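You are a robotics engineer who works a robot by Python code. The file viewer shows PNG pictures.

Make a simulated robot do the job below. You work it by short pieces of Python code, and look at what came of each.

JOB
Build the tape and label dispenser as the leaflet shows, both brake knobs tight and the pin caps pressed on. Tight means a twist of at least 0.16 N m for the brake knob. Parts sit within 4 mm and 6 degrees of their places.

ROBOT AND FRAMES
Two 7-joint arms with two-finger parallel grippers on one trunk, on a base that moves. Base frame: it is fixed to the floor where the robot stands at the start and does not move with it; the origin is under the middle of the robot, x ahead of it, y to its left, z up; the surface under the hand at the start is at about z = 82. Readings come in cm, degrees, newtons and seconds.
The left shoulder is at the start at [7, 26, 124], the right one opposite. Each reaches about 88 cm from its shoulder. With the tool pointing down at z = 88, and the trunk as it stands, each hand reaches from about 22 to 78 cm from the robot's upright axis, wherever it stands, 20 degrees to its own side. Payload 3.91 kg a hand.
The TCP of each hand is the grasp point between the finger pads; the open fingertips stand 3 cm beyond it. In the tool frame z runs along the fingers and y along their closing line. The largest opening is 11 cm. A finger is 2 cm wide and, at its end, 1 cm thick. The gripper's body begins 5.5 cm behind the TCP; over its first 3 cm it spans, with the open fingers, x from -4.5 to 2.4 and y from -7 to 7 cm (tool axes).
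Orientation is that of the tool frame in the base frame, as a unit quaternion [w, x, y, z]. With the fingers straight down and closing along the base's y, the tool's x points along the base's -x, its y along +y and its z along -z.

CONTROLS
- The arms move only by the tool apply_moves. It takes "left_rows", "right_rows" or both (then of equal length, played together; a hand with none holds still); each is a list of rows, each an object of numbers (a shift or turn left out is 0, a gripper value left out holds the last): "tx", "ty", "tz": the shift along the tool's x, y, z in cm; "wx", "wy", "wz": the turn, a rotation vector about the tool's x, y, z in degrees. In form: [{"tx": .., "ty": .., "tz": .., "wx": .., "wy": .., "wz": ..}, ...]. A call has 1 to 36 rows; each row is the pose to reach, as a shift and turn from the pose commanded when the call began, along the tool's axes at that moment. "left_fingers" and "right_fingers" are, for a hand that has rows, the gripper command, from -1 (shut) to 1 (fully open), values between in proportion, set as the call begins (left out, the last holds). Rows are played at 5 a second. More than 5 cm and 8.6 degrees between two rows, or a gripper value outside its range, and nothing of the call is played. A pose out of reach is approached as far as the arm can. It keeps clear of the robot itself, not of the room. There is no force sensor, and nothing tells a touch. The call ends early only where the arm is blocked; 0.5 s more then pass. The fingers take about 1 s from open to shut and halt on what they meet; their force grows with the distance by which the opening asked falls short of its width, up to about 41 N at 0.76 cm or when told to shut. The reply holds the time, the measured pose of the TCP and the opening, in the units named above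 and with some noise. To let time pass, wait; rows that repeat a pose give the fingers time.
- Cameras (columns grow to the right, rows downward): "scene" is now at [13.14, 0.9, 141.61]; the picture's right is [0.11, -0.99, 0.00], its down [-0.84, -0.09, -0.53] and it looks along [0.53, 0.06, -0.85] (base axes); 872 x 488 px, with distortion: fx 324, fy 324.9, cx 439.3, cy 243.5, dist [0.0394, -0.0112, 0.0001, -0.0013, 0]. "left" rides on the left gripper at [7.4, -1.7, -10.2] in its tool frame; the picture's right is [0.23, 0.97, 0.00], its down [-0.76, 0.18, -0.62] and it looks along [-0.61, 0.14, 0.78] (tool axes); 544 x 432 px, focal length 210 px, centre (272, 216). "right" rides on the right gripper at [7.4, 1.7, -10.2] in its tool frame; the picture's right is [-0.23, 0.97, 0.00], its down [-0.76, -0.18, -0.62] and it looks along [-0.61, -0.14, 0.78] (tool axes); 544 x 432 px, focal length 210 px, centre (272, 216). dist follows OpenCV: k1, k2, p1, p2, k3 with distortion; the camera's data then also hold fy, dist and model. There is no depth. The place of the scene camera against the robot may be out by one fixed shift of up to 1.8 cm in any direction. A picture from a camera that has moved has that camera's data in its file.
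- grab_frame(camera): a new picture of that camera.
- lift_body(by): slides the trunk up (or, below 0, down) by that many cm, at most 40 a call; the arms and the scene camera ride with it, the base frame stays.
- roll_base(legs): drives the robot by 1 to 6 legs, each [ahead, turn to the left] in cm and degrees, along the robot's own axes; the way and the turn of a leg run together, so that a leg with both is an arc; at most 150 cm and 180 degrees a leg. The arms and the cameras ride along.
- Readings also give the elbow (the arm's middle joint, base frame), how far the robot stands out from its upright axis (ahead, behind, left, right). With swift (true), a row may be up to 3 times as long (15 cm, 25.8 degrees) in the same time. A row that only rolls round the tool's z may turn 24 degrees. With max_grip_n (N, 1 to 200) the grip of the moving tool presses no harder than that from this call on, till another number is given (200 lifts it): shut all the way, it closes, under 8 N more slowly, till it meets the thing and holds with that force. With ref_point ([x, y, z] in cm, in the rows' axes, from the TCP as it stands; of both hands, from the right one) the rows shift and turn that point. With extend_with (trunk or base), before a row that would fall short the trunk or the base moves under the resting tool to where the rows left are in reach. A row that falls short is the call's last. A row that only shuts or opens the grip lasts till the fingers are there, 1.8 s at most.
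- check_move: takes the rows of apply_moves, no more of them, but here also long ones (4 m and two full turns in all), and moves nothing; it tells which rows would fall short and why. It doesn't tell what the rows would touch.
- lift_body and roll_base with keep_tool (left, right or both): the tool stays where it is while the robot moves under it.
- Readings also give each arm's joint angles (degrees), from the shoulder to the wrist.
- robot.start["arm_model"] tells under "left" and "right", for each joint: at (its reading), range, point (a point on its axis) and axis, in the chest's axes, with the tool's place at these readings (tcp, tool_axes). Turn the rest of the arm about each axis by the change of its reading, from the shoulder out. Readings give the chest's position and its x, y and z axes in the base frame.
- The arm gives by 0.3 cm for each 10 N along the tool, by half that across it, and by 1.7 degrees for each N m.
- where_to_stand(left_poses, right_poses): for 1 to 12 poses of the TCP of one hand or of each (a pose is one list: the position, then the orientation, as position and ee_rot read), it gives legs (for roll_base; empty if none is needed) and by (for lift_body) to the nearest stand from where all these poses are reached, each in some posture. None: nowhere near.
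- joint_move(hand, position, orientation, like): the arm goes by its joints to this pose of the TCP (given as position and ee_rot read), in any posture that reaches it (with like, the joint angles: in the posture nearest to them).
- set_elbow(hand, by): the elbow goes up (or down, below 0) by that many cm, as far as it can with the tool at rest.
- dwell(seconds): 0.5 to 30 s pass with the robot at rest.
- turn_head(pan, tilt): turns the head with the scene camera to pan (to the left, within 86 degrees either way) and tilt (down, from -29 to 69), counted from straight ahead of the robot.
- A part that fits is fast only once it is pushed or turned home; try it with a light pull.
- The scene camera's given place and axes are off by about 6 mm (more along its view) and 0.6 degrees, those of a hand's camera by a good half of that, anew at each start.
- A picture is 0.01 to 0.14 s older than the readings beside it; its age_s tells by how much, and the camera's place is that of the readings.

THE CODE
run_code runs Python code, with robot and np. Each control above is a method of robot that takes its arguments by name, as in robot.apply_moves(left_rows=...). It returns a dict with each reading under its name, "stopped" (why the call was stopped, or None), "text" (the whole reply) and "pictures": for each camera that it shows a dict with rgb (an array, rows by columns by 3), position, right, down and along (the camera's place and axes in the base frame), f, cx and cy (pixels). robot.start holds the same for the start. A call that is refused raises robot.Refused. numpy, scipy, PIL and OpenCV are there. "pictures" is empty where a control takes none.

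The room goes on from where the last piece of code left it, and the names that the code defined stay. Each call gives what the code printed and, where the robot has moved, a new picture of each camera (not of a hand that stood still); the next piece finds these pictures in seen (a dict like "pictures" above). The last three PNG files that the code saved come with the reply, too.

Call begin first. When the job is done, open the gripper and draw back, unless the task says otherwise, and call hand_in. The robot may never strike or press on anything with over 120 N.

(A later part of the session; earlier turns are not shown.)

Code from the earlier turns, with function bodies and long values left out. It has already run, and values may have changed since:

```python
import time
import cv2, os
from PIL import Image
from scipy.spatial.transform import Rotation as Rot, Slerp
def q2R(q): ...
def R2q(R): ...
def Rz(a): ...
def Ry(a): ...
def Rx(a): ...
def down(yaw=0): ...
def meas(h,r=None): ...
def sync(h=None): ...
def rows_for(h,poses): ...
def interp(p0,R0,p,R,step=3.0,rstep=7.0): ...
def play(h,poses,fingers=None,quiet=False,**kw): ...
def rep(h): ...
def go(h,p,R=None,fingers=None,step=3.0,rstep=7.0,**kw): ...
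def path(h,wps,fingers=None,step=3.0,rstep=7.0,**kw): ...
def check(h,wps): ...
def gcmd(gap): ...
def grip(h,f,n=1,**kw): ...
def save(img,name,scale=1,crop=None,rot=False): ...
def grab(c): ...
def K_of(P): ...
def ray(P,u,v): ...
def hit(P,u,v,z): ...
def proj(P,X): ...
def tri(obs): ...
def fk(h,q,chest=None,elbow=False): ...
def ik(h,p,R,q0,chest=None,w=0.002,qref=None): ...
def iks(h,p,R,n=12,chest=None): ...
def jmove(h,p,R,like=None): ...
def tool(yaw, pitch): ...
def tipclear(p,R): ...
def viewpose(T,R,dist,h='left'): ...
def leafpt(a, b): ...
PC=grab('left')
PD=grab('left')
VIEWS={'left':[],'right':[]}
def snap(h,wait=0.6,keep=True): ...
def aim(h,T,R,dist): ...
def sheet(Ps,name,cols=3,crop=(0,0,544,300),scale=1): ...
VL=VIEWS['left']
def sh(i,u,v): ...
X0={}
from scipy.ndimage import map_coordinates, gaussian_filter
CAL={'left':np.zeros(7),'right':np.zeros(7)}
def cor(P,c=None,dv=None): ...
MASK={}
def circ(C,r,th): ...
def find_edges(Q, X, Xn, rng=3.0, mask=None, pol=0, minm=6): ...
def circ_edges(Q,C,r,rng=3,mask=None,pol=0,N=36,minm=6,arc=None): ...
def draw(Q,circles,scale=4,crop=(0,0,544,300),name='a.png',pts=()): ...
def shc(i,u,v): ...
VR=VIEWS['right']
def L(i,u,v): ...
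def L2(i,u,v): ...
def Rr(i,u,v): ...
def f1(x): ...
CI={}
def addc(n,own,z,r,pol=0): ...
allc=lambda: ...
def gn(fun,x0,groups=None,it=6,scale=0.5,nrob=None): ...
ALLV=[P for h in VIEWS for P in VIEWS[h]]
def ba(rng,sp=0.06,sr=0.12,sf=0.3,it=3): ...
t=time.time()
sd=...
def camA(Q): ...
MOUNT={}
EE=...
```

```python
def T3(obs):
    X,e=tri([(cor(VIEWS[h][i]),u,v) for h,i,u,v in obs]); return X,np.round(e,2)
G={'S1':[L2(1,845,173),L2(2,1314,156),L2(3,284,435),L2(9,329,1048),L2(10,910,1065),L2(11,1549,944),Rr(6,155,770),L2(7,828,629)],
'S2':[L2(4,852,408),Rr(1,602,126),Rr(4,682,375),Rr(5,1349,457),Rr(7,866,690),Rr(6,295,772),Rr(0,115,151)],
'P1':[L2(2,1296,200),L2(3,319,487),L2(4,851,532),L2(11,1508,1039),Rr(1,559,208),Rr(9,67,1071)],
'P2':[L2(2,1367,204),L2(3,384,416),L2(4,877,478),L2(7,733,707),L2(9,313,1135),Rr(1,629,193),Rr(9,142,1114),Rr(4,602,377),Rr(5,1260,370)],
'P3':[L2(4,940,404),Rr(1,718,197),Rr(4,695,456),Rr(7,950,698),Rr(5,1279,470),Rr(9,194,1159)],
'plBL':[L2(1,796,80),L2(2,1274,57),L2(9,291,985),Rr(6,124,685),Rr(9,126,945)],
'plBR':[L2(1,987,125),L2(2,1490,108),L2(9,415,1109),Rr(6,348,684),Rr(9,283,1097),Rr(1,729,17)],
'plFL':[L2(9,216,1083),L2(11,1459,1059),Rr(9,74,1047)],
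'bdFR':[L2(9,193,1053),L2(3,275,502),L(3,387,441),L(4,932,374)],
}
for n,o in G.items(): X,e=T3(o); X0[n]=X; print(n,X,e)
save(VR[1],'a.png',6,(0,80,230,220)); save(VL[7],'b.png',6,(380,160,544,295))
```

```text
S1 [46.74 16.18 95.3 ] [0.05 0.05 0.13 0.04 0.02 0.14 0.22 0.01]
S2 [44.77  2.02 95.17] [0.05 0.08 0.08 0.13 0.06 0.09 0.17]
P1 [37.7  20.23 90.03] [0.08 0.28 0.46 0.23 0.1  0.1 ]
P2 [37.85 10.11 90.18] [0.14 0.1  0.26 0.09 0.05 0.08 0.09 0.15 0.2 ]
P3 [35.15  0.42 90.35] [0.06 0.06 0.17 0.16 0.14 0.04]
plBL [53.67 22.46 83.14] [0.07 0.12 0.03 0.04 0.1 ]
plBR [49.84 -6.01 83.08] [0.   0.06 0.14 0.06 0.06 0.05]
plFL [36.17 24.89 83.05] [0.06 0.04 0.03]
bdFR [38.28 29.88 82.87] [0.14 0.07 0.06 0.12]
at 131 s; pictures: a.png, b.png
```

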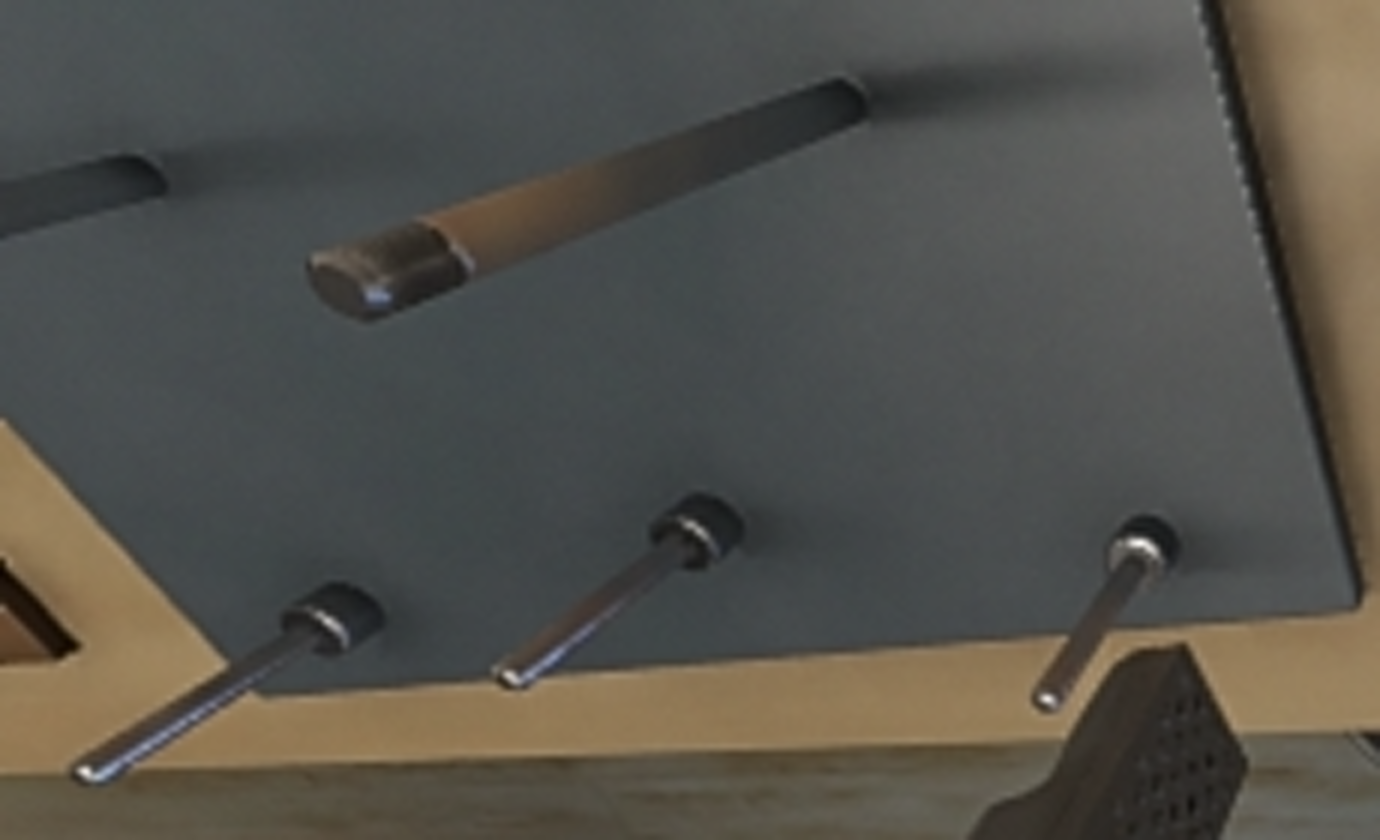

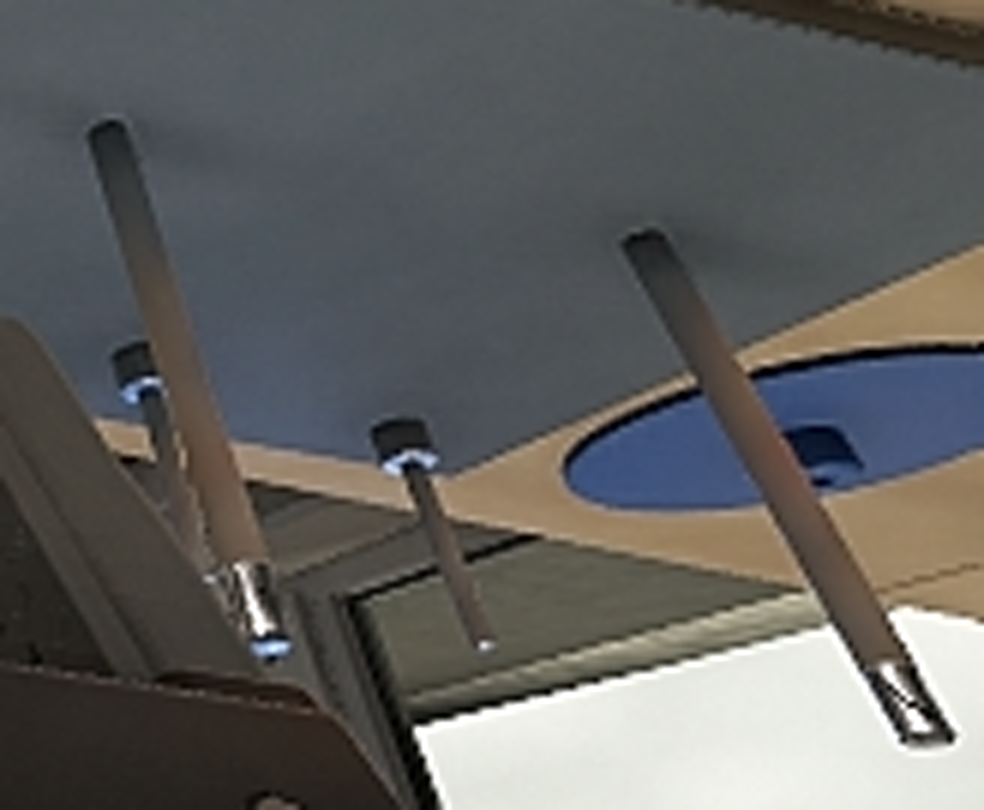

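```python
def cyl_pts(Q,C,r,zs,side):
    d=np.array(C[:2])-Q['position'][:2]; D=np.linalg.norm(d); d=d/D; t=np.array([-d[1],d[0]])
    sa=min(r/D,0.999); off=r*(-d*sa)[None]+r*np.sqrt(1-sa*sa)*np.asarray(side)[:,None]*t[None]
    return np.c_[np.array(C[:2])[None]+off,zs]
def cyl_edges(Q,C,r,z0,z1,rng=1.5,mask=None,N=12,minm=8):
    if np.linalg.norm(np.array(C[:2])-Q['position'][:2])<max(2.5,2*r): return np.zeros((0,7))
    zs=np.tile(np.linspace(z0,z1,N),2); side=np.repeat([1.,-1.],N)
    X=cyl_pts(Q,C,r,zs,side)
    if ((X-Q['position'])@Q['along']).min()<2: return np.zeros((0,7))
    def nrm(uv):
        t=proj(Q,X+[0,0,.01])-uv; t/=np.linalg.norm(t,axis=1)[:,None]; n=np.stack([t[:,1],-t[:,0]],1)
        c=proj(Q,np.c_[np.tile(C[:2],(2*N,1)),zs]); return n*np.sign(((uv-c)*n).sum(1))[:,None]
    e=find_edges(Q,X,nrm,rng,mask,0,minm); i=e[:,0].astype(int)
    return np.c_[zs[i],e[:,1:],side[i]]
def fit_cyl(Ps,C,r,z0,z1,rngs=(2,1.5,1.2),fixr=False,verbose=True):
    x=np.r_[C[:2],r]; Qs=[cor(P) for P in Ps]
    for rng in rngs:
        Es=[(Q,cyl_edges(Q,x,x[2],z0,z1,rng,MASK[P['hand']])) for P,Q in zip(Ps,Qs)]; Es=[e for e in Es if len(e[1])>=6]
        def f(x): return np.r_[np.concatenate([((proj(Q,cyl_pts(Q,x,x[2],e[:,0],e[:,6]))-e[:,1:3])*e[:,3:5]).sum(1) for Q,e in Es]),(x[2]-r)*(300 if fixr else 0.1)]
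        x,res,Cv=gn(f,x,it=4,scale=0.4,nrob=sum(len(e[1]) for e in Es))
    if verbose: print(x.round(3).tolist(),'views',len(Es),'n',len(res),'med',np.median(np.abs(res)).round(2))
    return x
def fit_circ(Ps,C,r,rngs=(2,1.5,1.2),pol=0,fixr=False,fixz=False,verbose=True,mask=True,minn=10):
    x=np.r_[C[:3],r]; Qs=[cor(P) for P in Ps]
    for rng in rngs:
        Es=[(Q,circ_edges(Q,x[:3],x[3],rng,MASK[P['hand']] if mask is True else mask,pol)) for P,Q in zip(Ps,Qs)]; Es=[e for e in Es if len(e[1])>=minn]
        def f(x): return np.r_[np.concatenate([((proj(Q,circ(x[:3],x[3],e[:,0]))-e[:,1:3])*e[:,3:5]).sum(1) for Q,e in Es]),(x[3]-r)*(300 if fixr else 0.1),(x[2]-C[2])*(300 if fixz else 0.1)]
        x,res,Cv=gn(f,x,it=4,scale=0.4,nrob=sum(len(e[1]) for e in Es))
    if verbose: print(x.round(3).tolist(),'views',len(Es),'n',len(res),'med',np.median(np.abs(res)).round(2))
    return x
POST={}
for n,r,z0,z1 in(('S1',.4,84,94.5),('S2',.4,84,94.5),('P1',.25,85,89.7),('P2',.25,85,89.7),('P3',.25,85,89.7)):
    print(n); x=fit_cyl(ALLV,X0[n],r,z0,z1); POST[n]=np.r_[x[:2],X0[n][2]]
    fit_cyl(ALLV,x,r,z0,(z0+z1)/2); fit_cyl(ALLV,x,r,(z0+z1)/2,z1)
for n in('S1','S2'): print(n,'top',end=' '); fit_circ(ALLV,POST[n],.35)
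for n,z,r in(('w1',83.6,.45),('w2',83.6,.45),('c1',83.6,.45),('c2',83.6,.45),('wr1',87.6,.32),('wr2',87.6,.32),('g',87.6,.32),('s1',84.6,.45),('s2',84.6,.45),('b1',83.5,.45),('b2',83.5,.45),('oL',85,.45),('oS',83.3,.45),('h1',82.45,.5),('h2',82.45,.5),('Y',86.8,1.3)):
    print(n,'hole',end=' '); fit_circ(ALLV,(*X0[n][:2],z),r,pol=1)
```

```text
S1
[46.747, 16.252, 0.385] views 23 n 491 med 0.13
[46.749, 16.254, 0.387] views 25 n 560 med 0.11
[46.742, 16.251, 0.382] views 21 n 448 med 0.16
S2
[44.794, 1.999, 0.384] views 24 n 460 med 0.14
[44.797, 1.996, 0.386] views 24 n 528 med 0.12
[44.787, 1.998, 0.381] views 20 n 402 med 0.19
P1
[37.824, 20.288, 0.286] views 19 n 386 med 0.18
[37.826, 20.287, 0.286] views 21 n 403 med 0.18
[37.818, 20.29, 0.286] views 18 n 386 med 0.2
P2
[37.865, 10.216, 0.284] views 23 n 485 med 0.16
[37.861, 10.212, 0.286] views 25 n 544 med 0.15
[37.871, 10.221, 0.284] views 21 n 443 med 0.16
P3
[35.117, 0.5, 0.285] views 22 n 409 med 0.16
[35.114, 0.498, 0.286] views 22 n 460 med 0.17
[35.115, 0.501, 0.286] views 18 n 362 med 0.19
S1 top [46.735, 16.253, 95.423, 0.3] views 18 n 594 med 0.22
S2 top [44.781, 2.009, 95.383, 0.3] views 17 n 528 med 0.28
w1 hole [60.418, 37.498, 83.599, 0.449] views 18 n 612 med 0.12
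w2 hole [47.278, 40.658, 83.598, 0.439] views 24 n 866 med 0.11
c1 hole [57.854, 32.149, 83.6, 0.45] views 23 n 818 med 0.12
c2 hole [44.229, 35.374, 83.596, 0.442] views 25 n 880 med 0.11
wr1 hole [64.959, 38.359, 87.621, 0.343] views 12 n 411 med 0.11
wr2 hole [63.015, 27.947, 87.616, 0.344] views 17 n 596 med 0.13
g hole [63.987, 33.154, 87.611, 0.35] views 15 n 527 med 0.1
s1 hole [49.321, 36.042, 84.797, 0.47] views 24 n 863 med 0.16
s2 hole [48.461, 30.469, 84.8, 0.47] views 29 n 1034 med 0.16
b1 hole [61.32, 12.562, 83.801, 0.445] views 20 n 691 med 0.16
b2 hole [34.724, -12.824, 83.681, 0.426] views 14 n 494 med 0.13
oL hole [58.141, -1.725, 85.254, 0.448] views 17 n 583 med 0.12
oS hole [45.133, -16.354, 83.598, 0.444] views 16 n 547 med 0.13
h1 hole [38.515, -24.247, 82.628, 0.462] views 13 n 452 med 0.17
h2 hole [52.727, -26.814, 82.684, 0.474] views 8 n 266 med 0.15
Y hole [74.912, -11.622, 86.79, 1.277] views 10 n 329 med 0.14
at 131 s; pictures: none, as the robot has not moved
```

```python
def toolcam(h,P=None):
    t,Rm=MOUNT[h]
    return dict(rgb=None if P is None else P['rgb'],position=t,right=Rm[:,0],down=Rm[:,1],along=Rm[:,2],f=209.5+CAL[h][6],cx=271.5,cy=215.5)
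def padview(h,P,y,name=None,s=60):
    Q=toolcam(h,P); xs=np.arange(-3,3,1/s); zs=np.arange(4,-4,-1/s)
    XX,ZZ=np.meshgrid(xs,zs); uv=proj(Q,np.c_[XX.ravel(),np.full(XX.size,y),ZZ.ravel()]).reshape(*XX.shape,2).astype(np.float32)
    a=cv2.remap(P['rgb'],uv[...,0],uv[...,1],cv2.INTER_CUBIC); a=(255*(a/255.)**0.6).astype(np.uint8)
    for x in(-1,0,1): cv2.line(a,(int((x+3)*s),0),(int((x+3)*s),a.shape[0]),(0,255,255),1)
    for z in(3,2,1,0): cv2.line(a,(0,int((4-z)*s)),(a.shape[1],int((4-z)*s)),(0,255,255),1)
    return a
Image.fromarray(np.hstack([padview('left',PD,-5.5),padview('left',PC,5.5),padview('right',VR[12],-5.5),padview('right',VR[12],5.5)])).save('a.png')
```

```text
at 131 s; pictures: a.png
```

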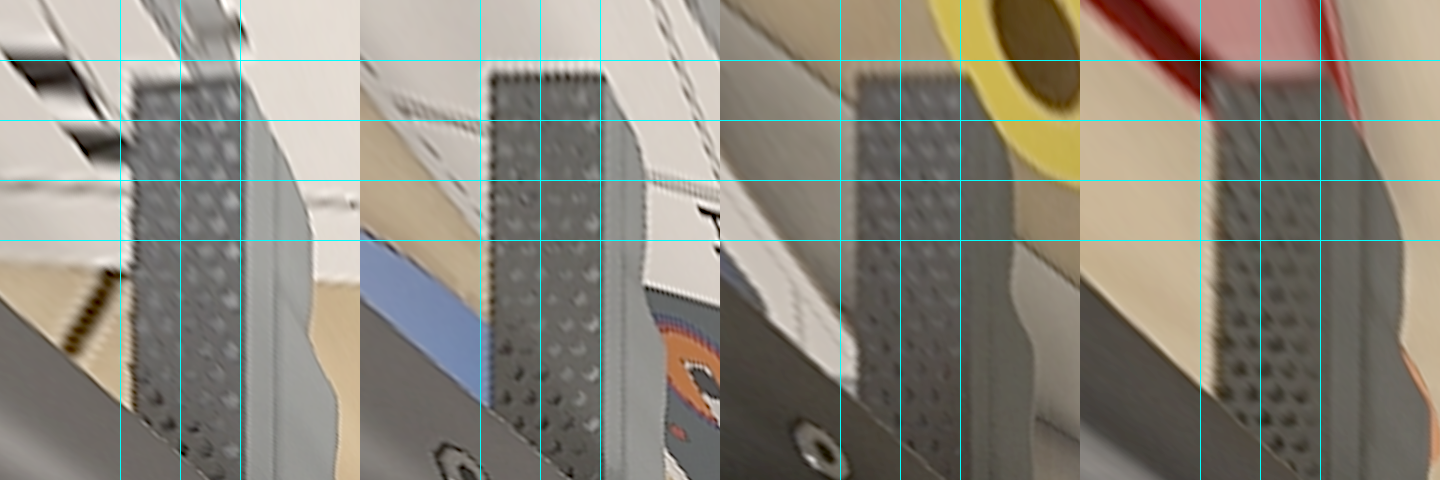

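```python
go('right',[42,-26,112],tool(180,10))
go('left',[66,26,104],tool(171,55))
FG=[]
for f in(1,0.4,-0.2,-0.7,-1):
    r=grip('left',f); P=snap('left',keep=False); FG.append(P); print(f,P['gap'])
grip('left',1)
sheet(FG,'a.png',cols=2,crop=(140,120,400,260),scale=3)
```

```text
right pos [ 41.95 -25.98 111.98] err [-0.05  0.02 -0.02] roterr [-0.02 -0.1   0.23] gap 10.98 t 132.6
left pos [ 65.92  26.1  104.08] err [-0.08  0.1   0.08] roterr [0.11 0.17 0.13] gap 11.02 t 135.1
left pos [ 66.06  26.08 104.11] err [0.06 0.08 0.11] roterr [0.1  0.06 0.13] gap 11.02 t 135.4
1 11.02
left pos [ 66.07  26.07 104.09] err [0.07 0.07 0.09] roterr [0.1  0.06 0.13] gap 7.7 t 136.7
0.4 7.7
left pos [ 66.05  26.04 104.  ] err [0.05 0.04 0.  ] roterr [0.1  0.06 0.13] gap 4.39 t 138.1
-0.2 4.39
left pos [ 66.07  26.05 103.97] err [ 0.07  0.05 -0.03] roterr [0.1  0.06 0.13] gap 1.71 t 139.5
-0.7 1.71
left pos [ 65.86  26.01 103.97] err [-0.14  0.01 -0.03] roterr [0.1  0.06 0.13] gap 0.01 t 140.9
-1 0.01
left pos [ 66.16  26.14 104.04] err [0.16 0.14 0.04] roterr [0.11 0.17 0.13] gap 11.02 t 142.9
at 143 s; pictures: scene, right, left, a.png
```

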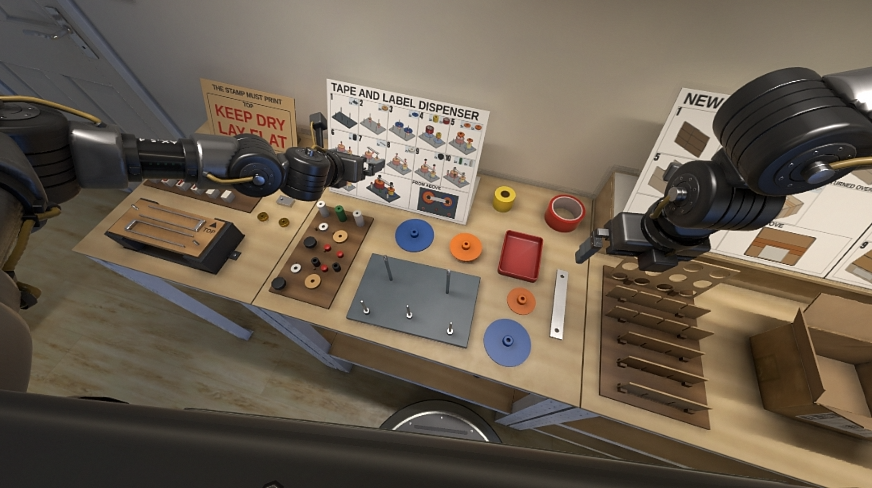

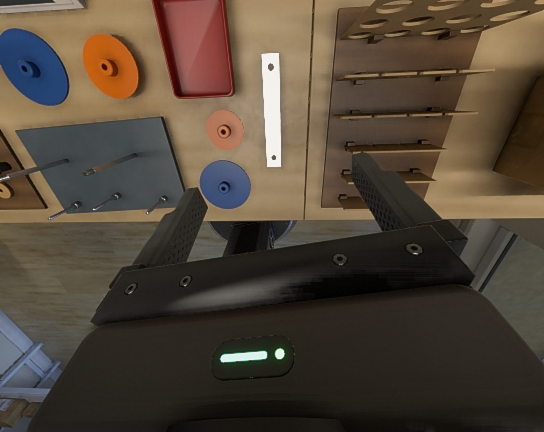

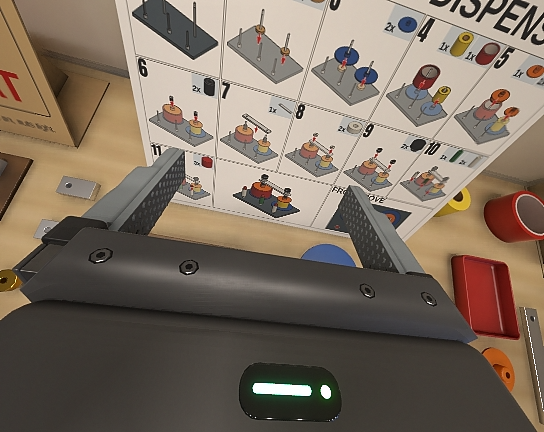

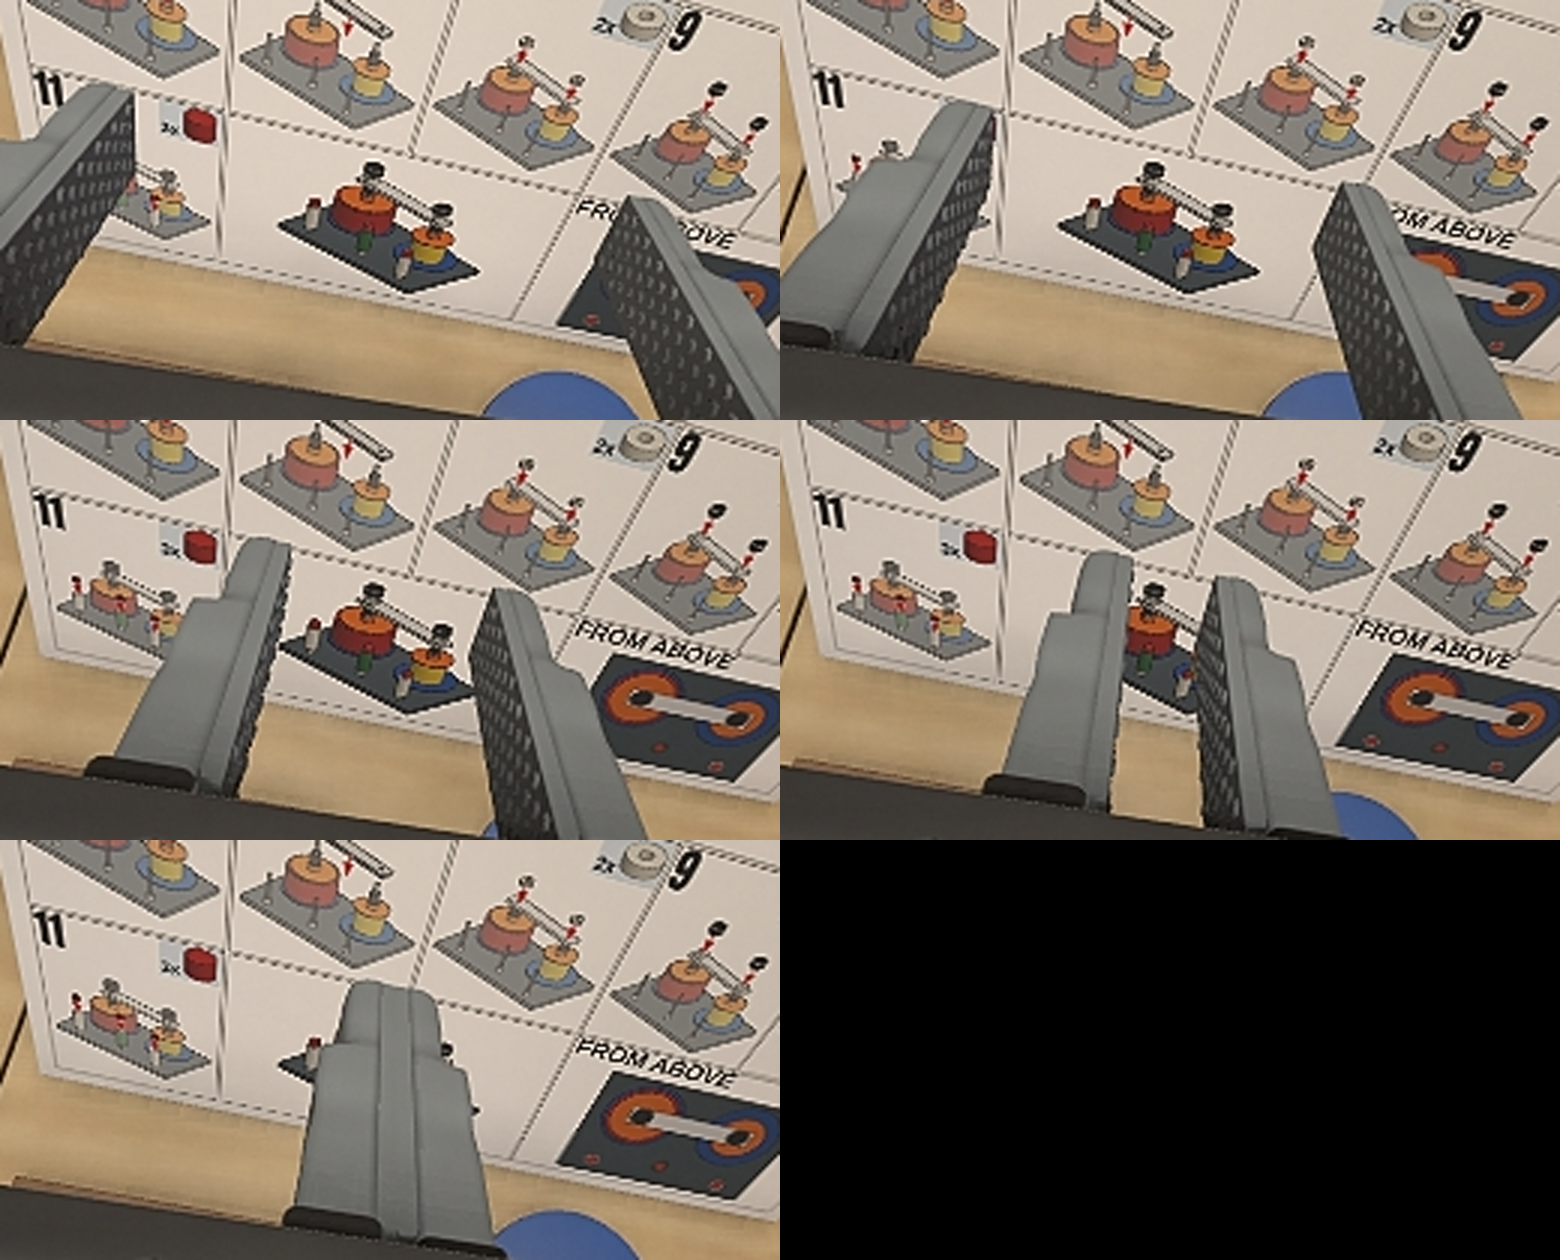

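```python
def cv3(U,V,crop=(140,120),s=3): return crop[0]+(U+.5)/s-.5, crop[1]+(V+.5)/s-.5
for sg,obs in((1,[(11.02,633,196),(7.7,563,183),(4.39,495,169),(1.71,438,156)]),(1,[(11.02,595,264),(7.7,533,249),(4.39,469,235)]),(-1,[(11.02,134,89),(7.7,216,106),(4.39,291,123),(1.71,353,136)])):
    o=[]
    for g,U,V in obs:
        Q=toolcam('left'); Q['position']=Q['position']-np.array([0,sg*g/2,0]); o.append((Q,*cv3(U,V)))
    print(sg,tri(o))
print(hit(toolcam('left'),*cv3(396,147),2.85))
```

```text
1 (array([1.03, 0.1 , 2.76]), [0.03345733255115694, 0.033891338197346584, 0.017949914683080624, 0.01297232739281038])
1 (array([-0.88,  0.07,  2.77]), [0.06314434847983097, 0.011723447848284713, 0.05149364882066062])
-1 (array([ 0.96, -0.08,  3.06]), [0.011275544860582853, 0.02711056133226978, 0.024758691580773456, 0.011999465582546396])
[1.   0.03 2.85]
at 143 s; pictures: none, as the robot has not moved
```

```python
def scan_z(Ps,C,r,zs,near=True,half=50):
    # mean edge strength along the near arc for trial heights
    out=np.zeros(len(zs)); cnt=0
    for P in Ps:
        Q=cor(P); d=Q['position'][:2]-np.array(C[:2]); D=np.linalg.norm(d)
        if D/(Q['position'][2]-zs[0])<0.35 or D>30: continue
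        th=np.arctan2(d[1],d[0])+np.radians(np.linspace(-half,half,11))+(0 if near else np.pi)
        prof=[]; ok=True
        for z in zs:
            X=circ((C[0],C[1],z),r,th); uv=proj(Q,X)
            if ((X-Q['position'])@Q['along']).min()<2 or uv.min()<2 or uv[:,0].max()>540 or uv[:,1].max()>428 or MASK[P['hand']][uv[:,1].astype(int),uv[:,0].astype(int)].any(): ok=False;break
            prof.append([map_coordinates(P['rgb'][...,k].astype(float),[uv[:,1],uv[:,0]],order=1).mean() for k in range(3)])
        if not ok: continue
        out+=np.linalg.norm(np.gradient(np.array(prof),axis=0),axis=1); cnt+=1
    pk_=[(round(float(zs[i]),2),round(float(out[i]/max(cnt,1)),1)) for i in range(1,len(zs)-1) if out[i]>out[i-1] and out[i]>=out[i+1] and out[i]>0.15*out.max()]
    return cnt,pk_
for n,r,lo,hi in(('wr1',1.1,81.5,88.5),('wr2',1.1,81.5,88.5),('g',1.1,81.5,88.5),('w1',1.2,81.5,84.5),('w2',1.2,81.5,84.5),('c1',1.89,81.5,84.5),('c2',1.89,81.5,84.5),('b1',5.45,81,83),('b2',5.45,81,83),('oS',3.52,81,83),('Y',2.95,81,88)):
    print(n,scan_z(ALLV,X0[n],r,np.arange(lo,hi,0.04)))
for n in('P1','P2','P3'): print(n,scan_z(ALLV,POST[n],.7,np.arange(82,85,0.04)))
for n in('S1','S2'): print(n,scan_z(ALLV,POST[n],.39,np.arange(82,85,0.04)),scan_z(ALLV,POST[n],.39,np.arange(93,96,0.04)))
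for n,z,r in(('s1',84.8,.8),('s2',84.8,.8),('g',87.6,1.1),('Y',86.8,2.95),('Rd',86.8,5.0),('Rd',86.8,4.3),('Rd',86.8,3.9),('k1',84.6,1.5),('k2',84.6,1.5)):
    print(n,end=' '); fit_circ(ALLV,(*X0[n][:2],z),r,rngs=(3,2,1.5))
for n,z0,z1,r in(('r1',82.9,83.5,.7),('r2',82.9,83.5,.7),('r3',82.9,83.5,.7),('b1',82.5,83.4,1.1),('b2',82.5,83.4,1.1),('oL',84.1,85,1.1),('oS',82.4,83.3,1.1)):
    print(n,end=' '); fit_cyl(ALLV,X0[n],r,z0,z1,rngs=(3,2,1.5))
```

```text
wr1 (7, [(87.58, 45.3)])
wr2 (10, [(87.58, 40.2)])
g (11, [(82.98, 9.3), (84.26, 2.7), (87.7, 16.1)])
w1 (6, [(82.82, 5.9), (83.58, 32.7)])
w2 (13, [(82.82, 7.2), (83.58, 39.7)])
c1 (9, [(82.82, 11.0), (83.58, 24.5)])
c2 (13, [(82.82, 11.6), (83.58, 24.8)])
b1 (8, [(82.16, 17.9), (82.4, 7.0), (82.56, 8.0)])
b2 (7, [(81.96, 6.0), (82.48, 2.3)])
oS (6, [(81.92, 9.0), (82.32, 7.0)])
Y (3, [(82.2, 5.4), (86.88, 10.4)])
P1 (13, [(83.44, 9.8), (84.6, 23.8), (84.76, 13.2)])
P2 (15, [(83.44, 8.7), (84.6, 20.6), (84.72, 15.1), (84.92, 8.8)])
P3 (15, [(83.44, 7.0), (84.56, 16.0), (84.8, 10.7)])
S1 (16, [(83.4, 11.1)]) (13, [(93.96, 9.6), (94.04, 9.7), (94.76, 2.3), (95.04, 4.3), (95.16, 4.8), (95.28, 10.9), (95.52, 13.7)])
S2 (13, [(83.36, 6.7)]) (10, [(93.88, 5.9), (93.96, 5.8), (94.04, 7.1), (94.6, 1.6), (95.04, 3.5), (95.28, 5.8), (95.56, 10.3)])
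s1 [49.476, 35.848, 84.785, 0.693] views 25 n 686 med 0.44
s2 [48.451, 30.469, 84.818, 0.901] views 29 n 902 med 0.17
g [63.992, 33.154, 87.598, 1.097] views 15 n 492 med 0.11
Y [74.91, -11.621, 86.78, 2.907] views 10 n 311 med 0.13
Rd [72.475, -28.699, 86.862, 4.836] views 6 n 98 med 0.71
Rd [72.301, -28.721, 86.658, 4.31] views 8 n 170 med 0.46
Rd [71.928, -28.618, 86.742, 3.967] views 8 n 197 med 0.31
k1 [54.723, 39.152, 84.718, 1.521] views 20 n 663 med 0.28
k2 [42.462, 42.978, 84.676, 1.499] views 21 n 677 med 0.22
r1 [53.992, 34.535, 0.774] views 24 n 489 med 0.19
r2 [52.394, 30.714, 0.78] views 29 n 631 med 0.14
r3 [47.986, 33.517, 0.759] views 28 n 543 med 0.23
b1 [61.243, 12.597, 1.036] views 22 n 441 med 0.37
b2 [34.727, -12.713, 1.041] views 16 n 324 med 0.43
oL [58.167, -1.735, 0.981] views 22 n 398 med 0.4
oS [45.1, -16.254, 1.048] views 18 n 354 med 0.45
at 143 s; pictures: none, as the robot has not moved
```

```python
def seg_edges(Q,A,B,rng=2,mask=None,N=24,minm=8):
    s=np.linspace(0.04,0.96,N); X=A[None]+(B-A)[None]*s[:,None]
    ok=((X-Q['position'])@Q['along'])>3
    if ok.sum()<3: return np.zeros((0,6))
    s=s[ok]; X=X[ok]
    def nrm(uv):
        t=proj(Q,X+(B-A)*1e-3)-uv; t/=np.linalg.norm(t,axis=1)[:,None]; return np.stack([t[:,1],-t[:,0]],1)
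    e=find_edges(Q,X,nrm,rng,mask,0,minm); e[:,0]=s[e[:,0].astype(int)]; return e
def rect_segs(x,Q):
    # x: cx,cy,yaw,hx,hy,ztop,zbot ; outer silhouette edges as seen from Q
    Rr_=Rz(x[2])[:2,:2]; c=[x[:2]+Rr_@np.array([a*x[3],b*x[4]]) for a,b in((1,-1),(1,1),(-1,1),(-1,-1))]; out=[]
    for i in range(4):
        a,b=c[i],c[(i+1)%4]; n=np.array([(b-a)[1],-(b-a)[0]]); n/=np.linalg.norm(n)
        z=x[6] if (Q['position'][:2]-a)@n>0 else x[5]
        out.append((np.r_[a,z],np.r_[b,z]))
    return out
def fit_rect(Ps,x,rngs=(4,2.5,1.5)):
    Qs=[cor(P) for P in Ps]; x=np.array(x,float)
    for rng in rngs:
        Es=[(Q,k,seg_edges(Q,*sg,rng,MASK[P['hand']])) for P,Q in zip(Ps,Qs) for k,sg in enumerate(rect_segs(x,Q))]; Es=[e for e in Es if len(e[2])>=6]
        def f(x):
            o=[]
            for Q,k,e in Es:
                A,B=rect_segs(x,Q)[k]; o.append(((proj(Q,A+(B-A)*e[:,:1])-e[:,1:3])*e[:,3:5]).sum(1))
            return np.concatenate(o)
        x,res,Cv=gn(f,x,it=4,scale=0.5)
    print(x.round(3).tolist(),len(res),np.median(np.abs(res)).round(2)); return x
PLATE=fit_rect(ALLV,[43.0,9.4,-7.8,8.8,14.3,83.4,82.2])
def c4(U,V,crop): return (crop[0]+(U+.5)/4-.5,crop[1]+(V+.5)/4-.5)
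PEG=[]
for o in ([('left',11,*c4(732,172,(120,0))),('left',7,*c4(235,235,(150,0))),('left',0,213.5,39.5)],[('left',11,*c4(826,408,(120,0))),('left',7,*c4(486,313,(150,0))),('left',0,262,55.5)],[('left',11,*c4(346,437,(120,0))),('left',7,*c4(246,610,(150,0))),('left',21,145,27)],[('left',11,*c4(630,500,(120,0))),('left',21,207,28),('left',0,253,108)],[('left',11,*c4(470,582,(120,0))),('left',21,181,63),('left',0,245,149)]):
    X,e=T3(o); PEG.append(X); print(X,e)
print(hit(cor(VL[11]),*c4(510,302,(120,0)),83.9))
def ortho(P,z,x0,x1,y0,y1,s=30):
    Q=cor(P); xs=np.arange(x1,x0,-1/s); ys=np.arange(y1,y0,-1/s); YY,XX=np.meshgrid(ys,xs)
    uv=proj(Q,np.c_[XX.ravel(),YY.ravel(),np.full(XX.size,z)]).reshape(*XX.shape,2).astype(np.float32)
    return cv2.remap(P['rgb'],uv[...,0],uv[...,1],cv2.INTER_CUBIC)
Image.fromarray(np.hstack([ortho(VL[i],83.6,38,68,26,46,26) for i in(6,10,5)])).save('a.png')
```

```text
[43.007, 9.498, -7.782, 8.982, 14.473, 83.27, 82.332] 2059 0.15
[59.51 39.35 84.06] [0.04 0.05 0.06]
[58.52 34.17 84.  ] [0.07 0.03 0.04]
[48.79 41.33 83.37] [0.03 0.02 0.01]
[53.08 35.12 83.15] [0.07 0.02 0.08]
[47.64 36.19 83.1 ] [0.08 0.13 0.13]
[54.5  40.69 83.9 ]
at 143 s; pictures: a.png
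```

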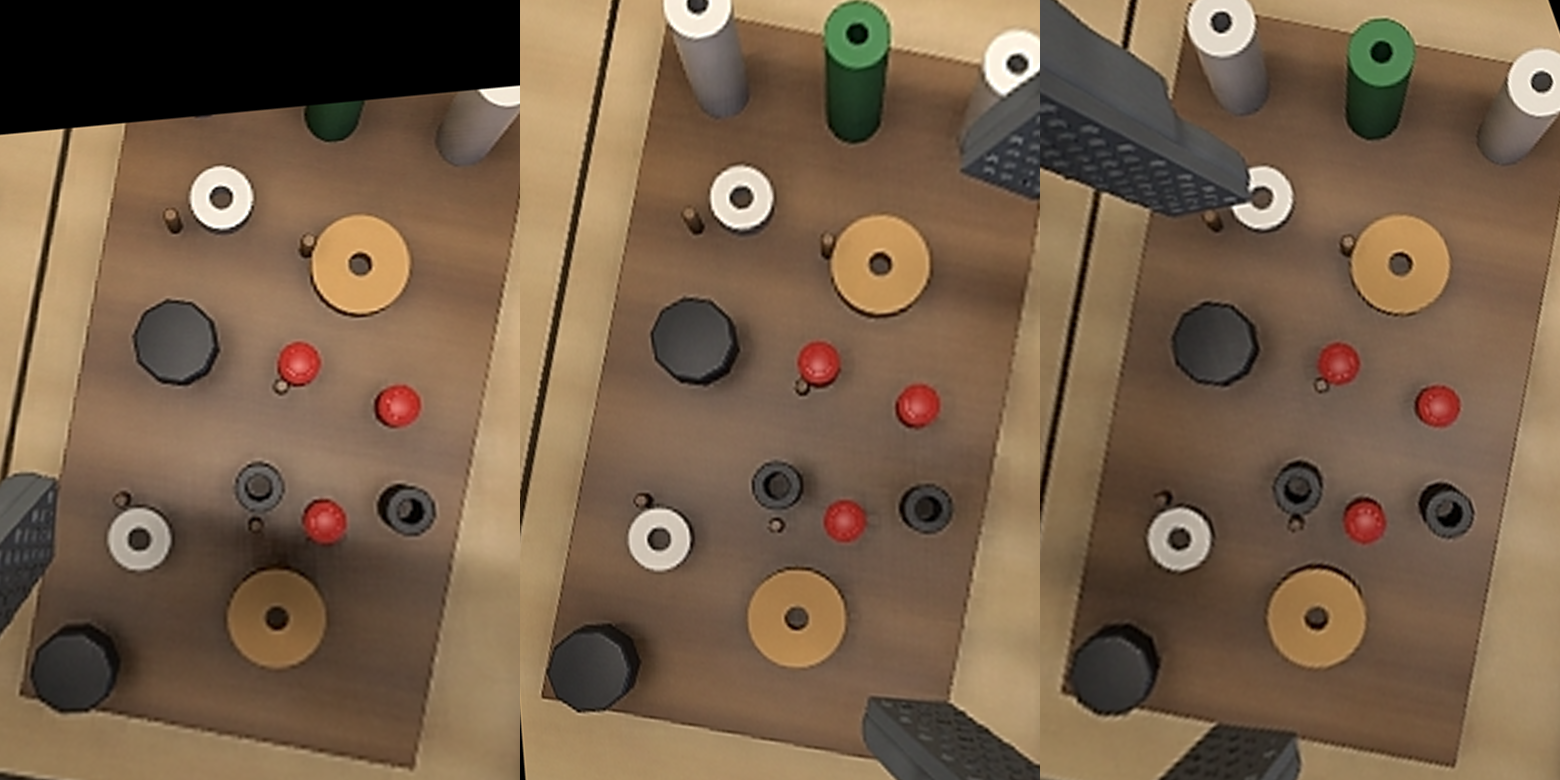

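```python
ZT,ZB,ZP=82.2,82.8,83.4
OBS={}
def ob(n,xy,r,z0,z1): OBS[n]=(float(xy[0]),float(xy[1]),r,z0,z1)
PT={'w1':(60.418,37.498),'w2':(47.278,40.658),'c1':(57.854,32.149),'c2':(44.229,35.374),'wr1':(64.959,38.359),'wr2':(63.015,27.947),'g':(63.99,33.154),'s1':(49.321,36.042),'s2':(48.455,30.469),'k1':(54.723,39.152),'k2':(42.462,42.978),'r1':(53.992,34.535),'r2':(52.394,30.714),'r3':(47.986,33.517),'b1':(61.33,12.56),'b2':(34.724,-12.824),'oL':(58.145,-1.727),'oS':(45.133,-16.352),'Y':(74.911,-11.621),'Rd':(72.2,-28.7)}
PT={k:np.array(v) for k,v in PT.items()}
for n in('w1','w2'): ob(n,PT[n],1.2,ZB,83.6)
for n in('c1','c2'): ob(n,PT[n],1.9,ZB,83.6)
for n in('wr1','wr2','g'): ob(n,PT[n],1.1,ZB,87.6)
for n in('s1','s2'): ob(n,PT[n],.9,ZB,84.8)
for n in('k1','k2'): ob(n,PT[n],1.62,ZB,84.8)
for n in('r1','r2','r3'): ob(n,PT[n],.8,ZB,84.1)
for i,p in enumerate(PEG): ob('peg%d'%i,p,.27,ZB,p[2]+.1)
ob('peg5',(54.3,40.6),.27,ZB,84)
for n in('b1','b2'): ob(n,PT[n],5.45,ZT,82.55); ob(n+'h',PT[n],1.1,ZT,83.8)
ob('oL',PT['oL'],4.3,ZT,84.0); ob('oLh',PT['oL'],1.1,ZT,85.3); ob('oS',PT['oS'],3.52,ZT,82.5); ob('oSh',PT['oS'],1.1,ZT,83.7)
ob('Y',PT['Y'],2.9,ZT,86.8); ob('Rd',PT['Rd'],5.0,ZT,86.9)
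for n in('S1','S2'): POST[n][2]=95.4; ob(n,POST[n],.4,ZP,95.4)
for n in('P1','P2','P3'): POST[n][2]=90.3; ob(n,POST[n],.3,ZP,90.3); ob(n+'c',POST[n],.7,ZP,84.6)
def obs_pts(o):
    x,y,r,z0,z1=o; th=np.linspace(0,2*np.pi,max(12,int(r*20)),endpoint=False); P=[]
    for z in np.linspace(z0,z1,max(2,int((z1-z0)/0.3)+1)): P.append(circ((x,y,z),r,th))
    for rr in np.arange(0,r,0.4): P.append(circ((x,y,z1),rr,th))
    return np.vstack(P)
def boxes(h,gap):
    B=[];I=np.eye(3)
    def bx(n,x0,x1,y0,y1,z0,z1): B.append((n,np.array([x0+x1,y0+y1,z0+z1])/2,np.abs([x1-x0,y1-y0,z1-z0])/2,I))
    for s in(1,-1):
        bx('tip',-1,1,s*gap/2,s*(gap/2+1.12),.3,3); bx('finger',-1.05,1.05,s*gap/2,s*(gap/2+1.6),-5.5,.3)
    bx('body',-4.5,2.4,-7,7,-8.5,-5.5); bx('body2',-4.6,3.8,-7,7,-13,-8.5); bx('wrist',-5,5,-5,5,-24,-13)
    t,Rm=MOUNT[h]; B.append(('cam',t+Rm@[0,0,-1.3],np.array([3,2.5,1.6]),Rm))
    return B
def clear(h,p,R,gap,skip=(),top=3):
    out=[]; B=boxes(h,gap)
    for n,o in OBS.items():
        if n in skip or np.hypot(o[0]-p[0],o[1]-p[1])>35: continue
        Y=(obs_pts(o)-p)@R; best=(99,'')
        for bn,c,hw,Rb in B:
            q=np.abs((Y-c)@Rb)-hw; d=(np.linalg.norm(np.maximum(q,0),axis=1)+np.minimum(q.max(1),0)).min()
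            if d<best[0]: best=(d,bn)
        out.append((round(float(best[0]),2),n,best[1]))
    return sorted(out)[:top]
def tilted(xy,zlow,yaw,pitch=30,hoff=0.85):
    # TCP pose with lowest fingertip corner at zlow and the part's axis hoff in front of the TCP
    R=tool(yaw,pitch); a=np.radians(pitch); fw=-np.array([np.cos(np.radians(yaw)),np.sin(np.radians(yaw)),0])
    if pitch==0: hoff=0
    return np.r_[xy[0],xy[1],zlow+3*np.cos(a)+np.sin(a)]-fw*hoff,R
for n in('c2','c1'):
    for yaw in range(60,301,20): print(n,yaw,clear('left',*tilted(PT[n],ZB+.15,yaw),5.0,skip=[n]))
for n,ys in(('S1',(40,60,70,80,90)),('S2',(270,280,290,300,320))):
    for yaw in ys: print(n,yaw,clear('left',*tilted(POST[n],ZP+.15,yaw),5.0))
```

```text
c2 60 [(-0.23, 'r3', 'tip'), (0.77, 's1', 'finger'), (1.55, 'peg4', 'tip')]
c2 80 [(-0.37, 'r3', 'tip'), (0.4, 's1', 'tip'), (0.67, 'peg4', 'tip')]
c2 100 [(-0.17, 'peg4', 'tip'), (0.23, 'r3', 'tip'), (0.62, 's1', 'tip')]
c2 120 [(0.25, 'peg4', 'tip'), (0.36, 's1', 'tip'), (1.19, 'r3', 'tip')]
c2 140 [(0.8, 'peg4', 'tip'), (1.08, 's1', 'tip'), (1.23, 'w2', 'tip')]
c2 160 [(1.2, 'w2', 'tip'), (1.46, 'peg4', 'tip'), (2.01, 'k2', 'finger')]
c2 180 [(1.12, 'w2', 'tip'), (1.55, 'r3', 'tip'), (1.95, 'k2', 'finger')]
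c2 200 [(0.6, 'r3', 'tip'), (1.67, 's2', 'tip'), (2.01, 'w2', 'tip')]
c2 220 [(-0.3, 'r3', 'tip'), (1.78, 'peg4', 'tip'), (1.89, 's2', 'finger')]
c2 240 [(-0.23, 'r3', 'tip'), (0.79, 's1', 'tip'), (0.98, 'peg4', 'tip')]
c2 260 [(-0.14, 'r3', 'tip'), (0.39, 's1', 'tip'), (0.46, 'peg4', 'tip')]
c2 280 [(-0.13, 'peg4', 'tip'), (0.62, 's1', 'tip'), (0.7, 'r3', 'tip')]
c2 300 [(0.31, 'peg4', 'tip'), (0.4, 's1', 'tip'), (1.12, 'w2', 'tip')]
c1 60 [(0.12, 'r1', 'tip'), (0.16, 'g', 'finger'), (1.02, 'wr1', 'body')]
c1 80 [(0.2, 'r1', 'tip'), (0.68, 'g', 'finger'), (0.94, 'r2', 'tip')]
c1 100 [(1.02, 'g', 'finger'), (1.17, 'r1', 'tip'), (1.22, 'r2', 'tip')]
c1 120 [(0.76, 'peg1', 'tip'), (1.12, 'r2', 'tip'), (1.21, 'g', 'tip')]
c1 140 [(0.25, 'peg1', 'tip'), (1.09, 'w1', 'tip'), (1.49, 'r2', 'finger')]
c1 160 [(0.1, 'peg1', 'tip'), (1.09, 'w1', 'tip'), (2.31, 'k1', 'finger')]
c1 180 [(0.21, 'peg1', 'tip'), (0.89, 'w1', 'tip'), (1.73, 'k1', 'finger')]
c1 200 [(0.56, 'peg1', 'tip'), (0.98, 'r1', 'tip'), (1.61, 'w1', 'tip')]
c1 220 [(0.15, 'r1', 'tip'), (1.15, 'peg1', 'tip'), (1.56, 'wr2', 'finger')]
c1 240 [(0.12, 'r1', 'tip'), (1.37, 'wr2', 'finger'), (1.61, 'g', 'tip')]
c1 260 [(-0.06, 'r1', 'tip'), (0.63, 'wr2', 'finger'), (1.22, 'g', 'tip')]
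c1 280 [(0.73, 'r1', 'tip'), (0.88, 'wr2', 'finger'), (1.02, 'g', 'finger')]
c1 300 [(0.62, 'g', 'finger'), (0.64, 'peg1', 'tip'), (0.98, 'wr2', 'body')]
S1 40 [(1.13, 'S1', 'body'), (5.18, 'P1c', 'tip'), (5.39, 's2', 'body')]
S1 60 [(1.13, 'S1', 'body'), (4.12, 'P1', 'body'), (5.43, 'P1c', 'tip')]
S1 70 [(1.13, 'S1', 'body'), (3.41, 'P1', 'body'), (5.2, 'P1c', 'finger')]
S1 80 [(1.13, 'S1', 'body'), (2.67, 'P1', 'body'), (4.92, 'P1c', 'finger')]
S1 90 [(1.13, 'S1', 'body'), (1.79, 'P1', 'body'), (4.87, 'P1c', 'finger')]
S2 270 [(1.13, 'S2', 'body'), (3.1, 'P3', 'body'), (5.04, 'P3c', 'finger')]
S2 280 [(1.13, 'S2', 'body'), (3.77, 'P3', 'body'), (5.35, 'oL', 'body')]
S2 290 [(1.13, 'S2', 'body'), (4.62, 'P3', 'body'), (5.02, 'oLh', 'body')]
S2 300 [(1.13, 'S2', 'body'), (4.61, 'oLh', 'body'), (5.16, 'oL', 'body')]
S2 320 [(1.13, 'S2', 'body'), (5.23, 'oL', 'body'), (5.5, 'P3c', 'tip')]
at 143 s; pictures: none, as the robot has not moved
```

```python
key=[('left',*tilted(PT['c2'],83,170)),('left',*tilted(PT['c1'],83,105)),('left',*tilted(POST['S1'],96,80)),('left',*tilted(POST['S1'],83.5,80)),('left',*tilted(POST['S2'],96,275)),('left',*tilted(POST['S2'],83.5,275)),('left',*tilted(POST['S2'],83.5,260)),('right',*tilted(POST['S2'],83.5,275)),('right',*tilted(POST['S2'],96,275)),('right',*tilted(PT['b2'],82.7,200)),('right',*tilted(PT['Rd'],84,180,0)),('right',*tilted(PT['Y'],84,180,0)),('right',*tilted(POST['S1'],96,180,0)),('left',*tilted(PT['wr1'],85,180,0))]
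for ch in(139,130):
    for h,p,R in key:
        q,e=ik(h,p,R,[95,25,-115,100,-60,0,0],chest=[0,0,ch]); print(ch,h,p,q.round(0),round(e,2))
```

```text
139 left [43.39 35.52 86.1 ] [ 22.  58. -65. 106. -19. -41. -98.] 0.0
139 left [57.63 32.97 86.1 ] [  64.   38. -107.   57.  -32.   23. -139.] 0.0
139 left [46.89 17.09 99.1 ] [  74.   41. -100.  101.  -50.    5. -133.] 0.0
139 left [46.89 17.09 86.6 ] [  63.   34. -106.   83.  -39.    6. -145.] 0.0
139 left [44.87  1.15 99.1 ] [  86.  -23. -126.   68.  -84.   13.   95.] 0.94
139 left [44.87  1.15 86.6 ] [  64.  -23. -121.   41.  -84.   -9.   77.] 1.9
139 left [44.65  1.16 86.6 ] [  64.  -23. -121.   46.  -84.  -16.   69.] 1.17
139 right [44.87  1.15 86.6 ] [  58.   14. -100.   80.  -41.   -9. -130.] 0.0
139 right [44.87  1.15 99.1 ] [  72.   18.  -98.   99.  -50.   -9. -112.] 0.0
139 right [ 33.93 -13.11  85.8 ] [  29.   37.  -96.  116.   12.  -69. -115.] 0.0
139 right [ 72.2 -28.7  87. ] [  69.    3. -147.   14.  -34.   38.  -42.] 4.13
139 right [ 74.91 -11.62  87.  ] [  69.  -10. -147.   14.  -33.   33.  -30.] 7.07
139 right [46.75 16.25 99.  ] [ 71. -23. -89.  50. -81. -19. -20.] 1.64
139 left [64.96 38.36 88.  ] [  71.   12. -147.   21.  -38.   41.  -50.] 0.0
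130 left [43.39 35.52 86.1 ] [ 30.  65. -63. 120. -39. -45. -79.] 0.0
130 left [57.63 32.97 86.1 ] [  72.   46. -102.   73.  -42.   17. -136.] 0.0
130 left [46.89 17.09 99.1 ] [  86.   43. -101.  110.  -53.   10. -123.] 0.0
130 left [46.89 17.09 86.6 ] [  71.   39. -101.   97.  -47.    4. -137.] 0.0
130 left [44.87  1.15 99.1 ] [ 100.  -23. -124.   78.  -84.   23.   98.] 0.47
130 left [44.87  1.15 86.6 ] [  81.  -23. -127.   62.  -84.    8.   92.] 1.15
130 left [44.65  1.16 86.6 ] [  81.  -23. -126.   69.  -84.    1.   84.] 0.87
130 right [44.87  1.15 86.6 ] [  68.   17.  -98.   94.  -48.  -10. -117.] 0.0
130 right [44.87  1.15 99.1 ] [ 85.  18. -99. 108. -51.  -4. -99.] 0.0
130 right [ 33.93 -13.11  85.8 ] [  79.   -2. -143.  131.  -74.  -69.   33.] 0.0
130 right [ 72.2 -28.7  87. ] [  78.    3. -147.   18.  -44.   44.  -47.] 1.97
130 right [ 74.91 -11.62  87.  ] [  78.  -10. -147.   17.  -41.   40.  -33.] 4.76
130 right [46.75 16.25 99.  ] [ 86. -23. -94.  59. -83.  -3.  -8.] 1.27
130 left [64.96 38.36 88.  ] [  81.   22. -117.   37.  -64.   18.  -69.] 0.0
at 143 s; pictures: none, as the robot has not moved
```

```python
for yaw in(20,35,50,60,150,160,170,230,240,250,330,350):
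    o=[]
    for z in(96,83.5):
        q,e=ik('left',*tilted(POST['S2'],z,yaw),[95,25,-115,100,-60,0,np.clip(yaw-180,-160,160)],chest=[0,0,128]); o+= [q.round(0),round(e,2)]
    print(yaw,*o,clear('left',*tilted(POST['S2'],ZP+.15,yaw),5.0,top=2))
```

```text
20 [ 103.    3. -126.   87.  -46.   44. -160.] 0.0 [  89.   -2. -132.   74.  -42.   39. -167.] 0.0 [(1.13, 'S2', 'body'), (4.79, 'oLh', 'body')]
35 [  99.   10. -117.   92.  -49.   34. -148.] 0.0 [  85.    6. -122.   80.  -46.   29. -157.] 0.0 [(1.13, 'S2', 'body'), (3.16, 'S1', 'body2')]
50 [  95.   16. -109.   98.  -51.   24. -134.] 0.0 [  81.   13. -113.   86.  -48.   18. -145.] 0.0 [(0.7, 'S1', 'body2'), (1.13, 'S2', 'body')]
60 [  92.   20. -105.  102.  -51.   17. -125.] 0.0 [  78.   17. -108.   90.  -48.   10. -137.] 0.0 [(1.13, 'S2', 'body'), (1.15, 'S1', 'wrist')]
150 [ 102.    4. -117.  127.  -61.  -35.   -2.] 0.0 [  74.   12. -109.  113.  -61.  -51.  -28.] 0.0 [(-0.71, 'P3', 'body'), (1.13, 'S2', 'body')]
160 [ 105.   -2. -120.  126.  -64.  -34.   16.] 0.0 [  79.    4. -117.  112.  -65.  -50.   -5.] 0.0 [(0.11, 'P3', 'body'), (0.75, 'P2', 'body')]
170 [ 107.   -8. -122.  124.  -67.  -30.   31.] 0.0 [  83.   -4. -123.  110.  -70.  -46.   17.] 0.0 [(-0.16, 'P2', 'body'), (0.71, 'P3', 'body')]
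230 [ 109.  -23. -123.  101.  -77.    5.   79.] 0.0 [  86.  -23. -128.   86.  -82.  -11.   73.] 0.0 [(-0.78, 'P3', 'body'), (1.13, 'S2', 'body')]
240 [ 106.  -23. -122.   96.  -81.    9.   83.] 0.0 [  85.  -23. -126.   81.  -84.   -7.   77.] 0.16 [(0.33, 'P3', 'body'), (1.13, 'S2', 'body')]
250 [ 104.  -23. -121.   90.  -84.   13.   87.] 0.01 [  85.  -23. -126.   76.  -84.   -2.   81.] 0.53 [(1.13, 'S2', 'body'), (1.34, 'P3', 'body')]
330 [ 104.  -18. -132.   71.  -69.   52.  140.] 0.0 [  85.  -22. -140.   52.  -71.   46.  132.] 0.0 [(1.13, 'S2', 'body'), (5.41, 'oL', 'body')]
350 [ 101.   -9. -124.   73.  -70.   49.  158.] 0.0 [  84.  -14. -129.   55.  -71.   42.  148.] 0.0 [(1.13, 'S2', 'body'), (5.54, 'oL', 'body')]
at 143 s; pictures: none, as the robot has not moved
```

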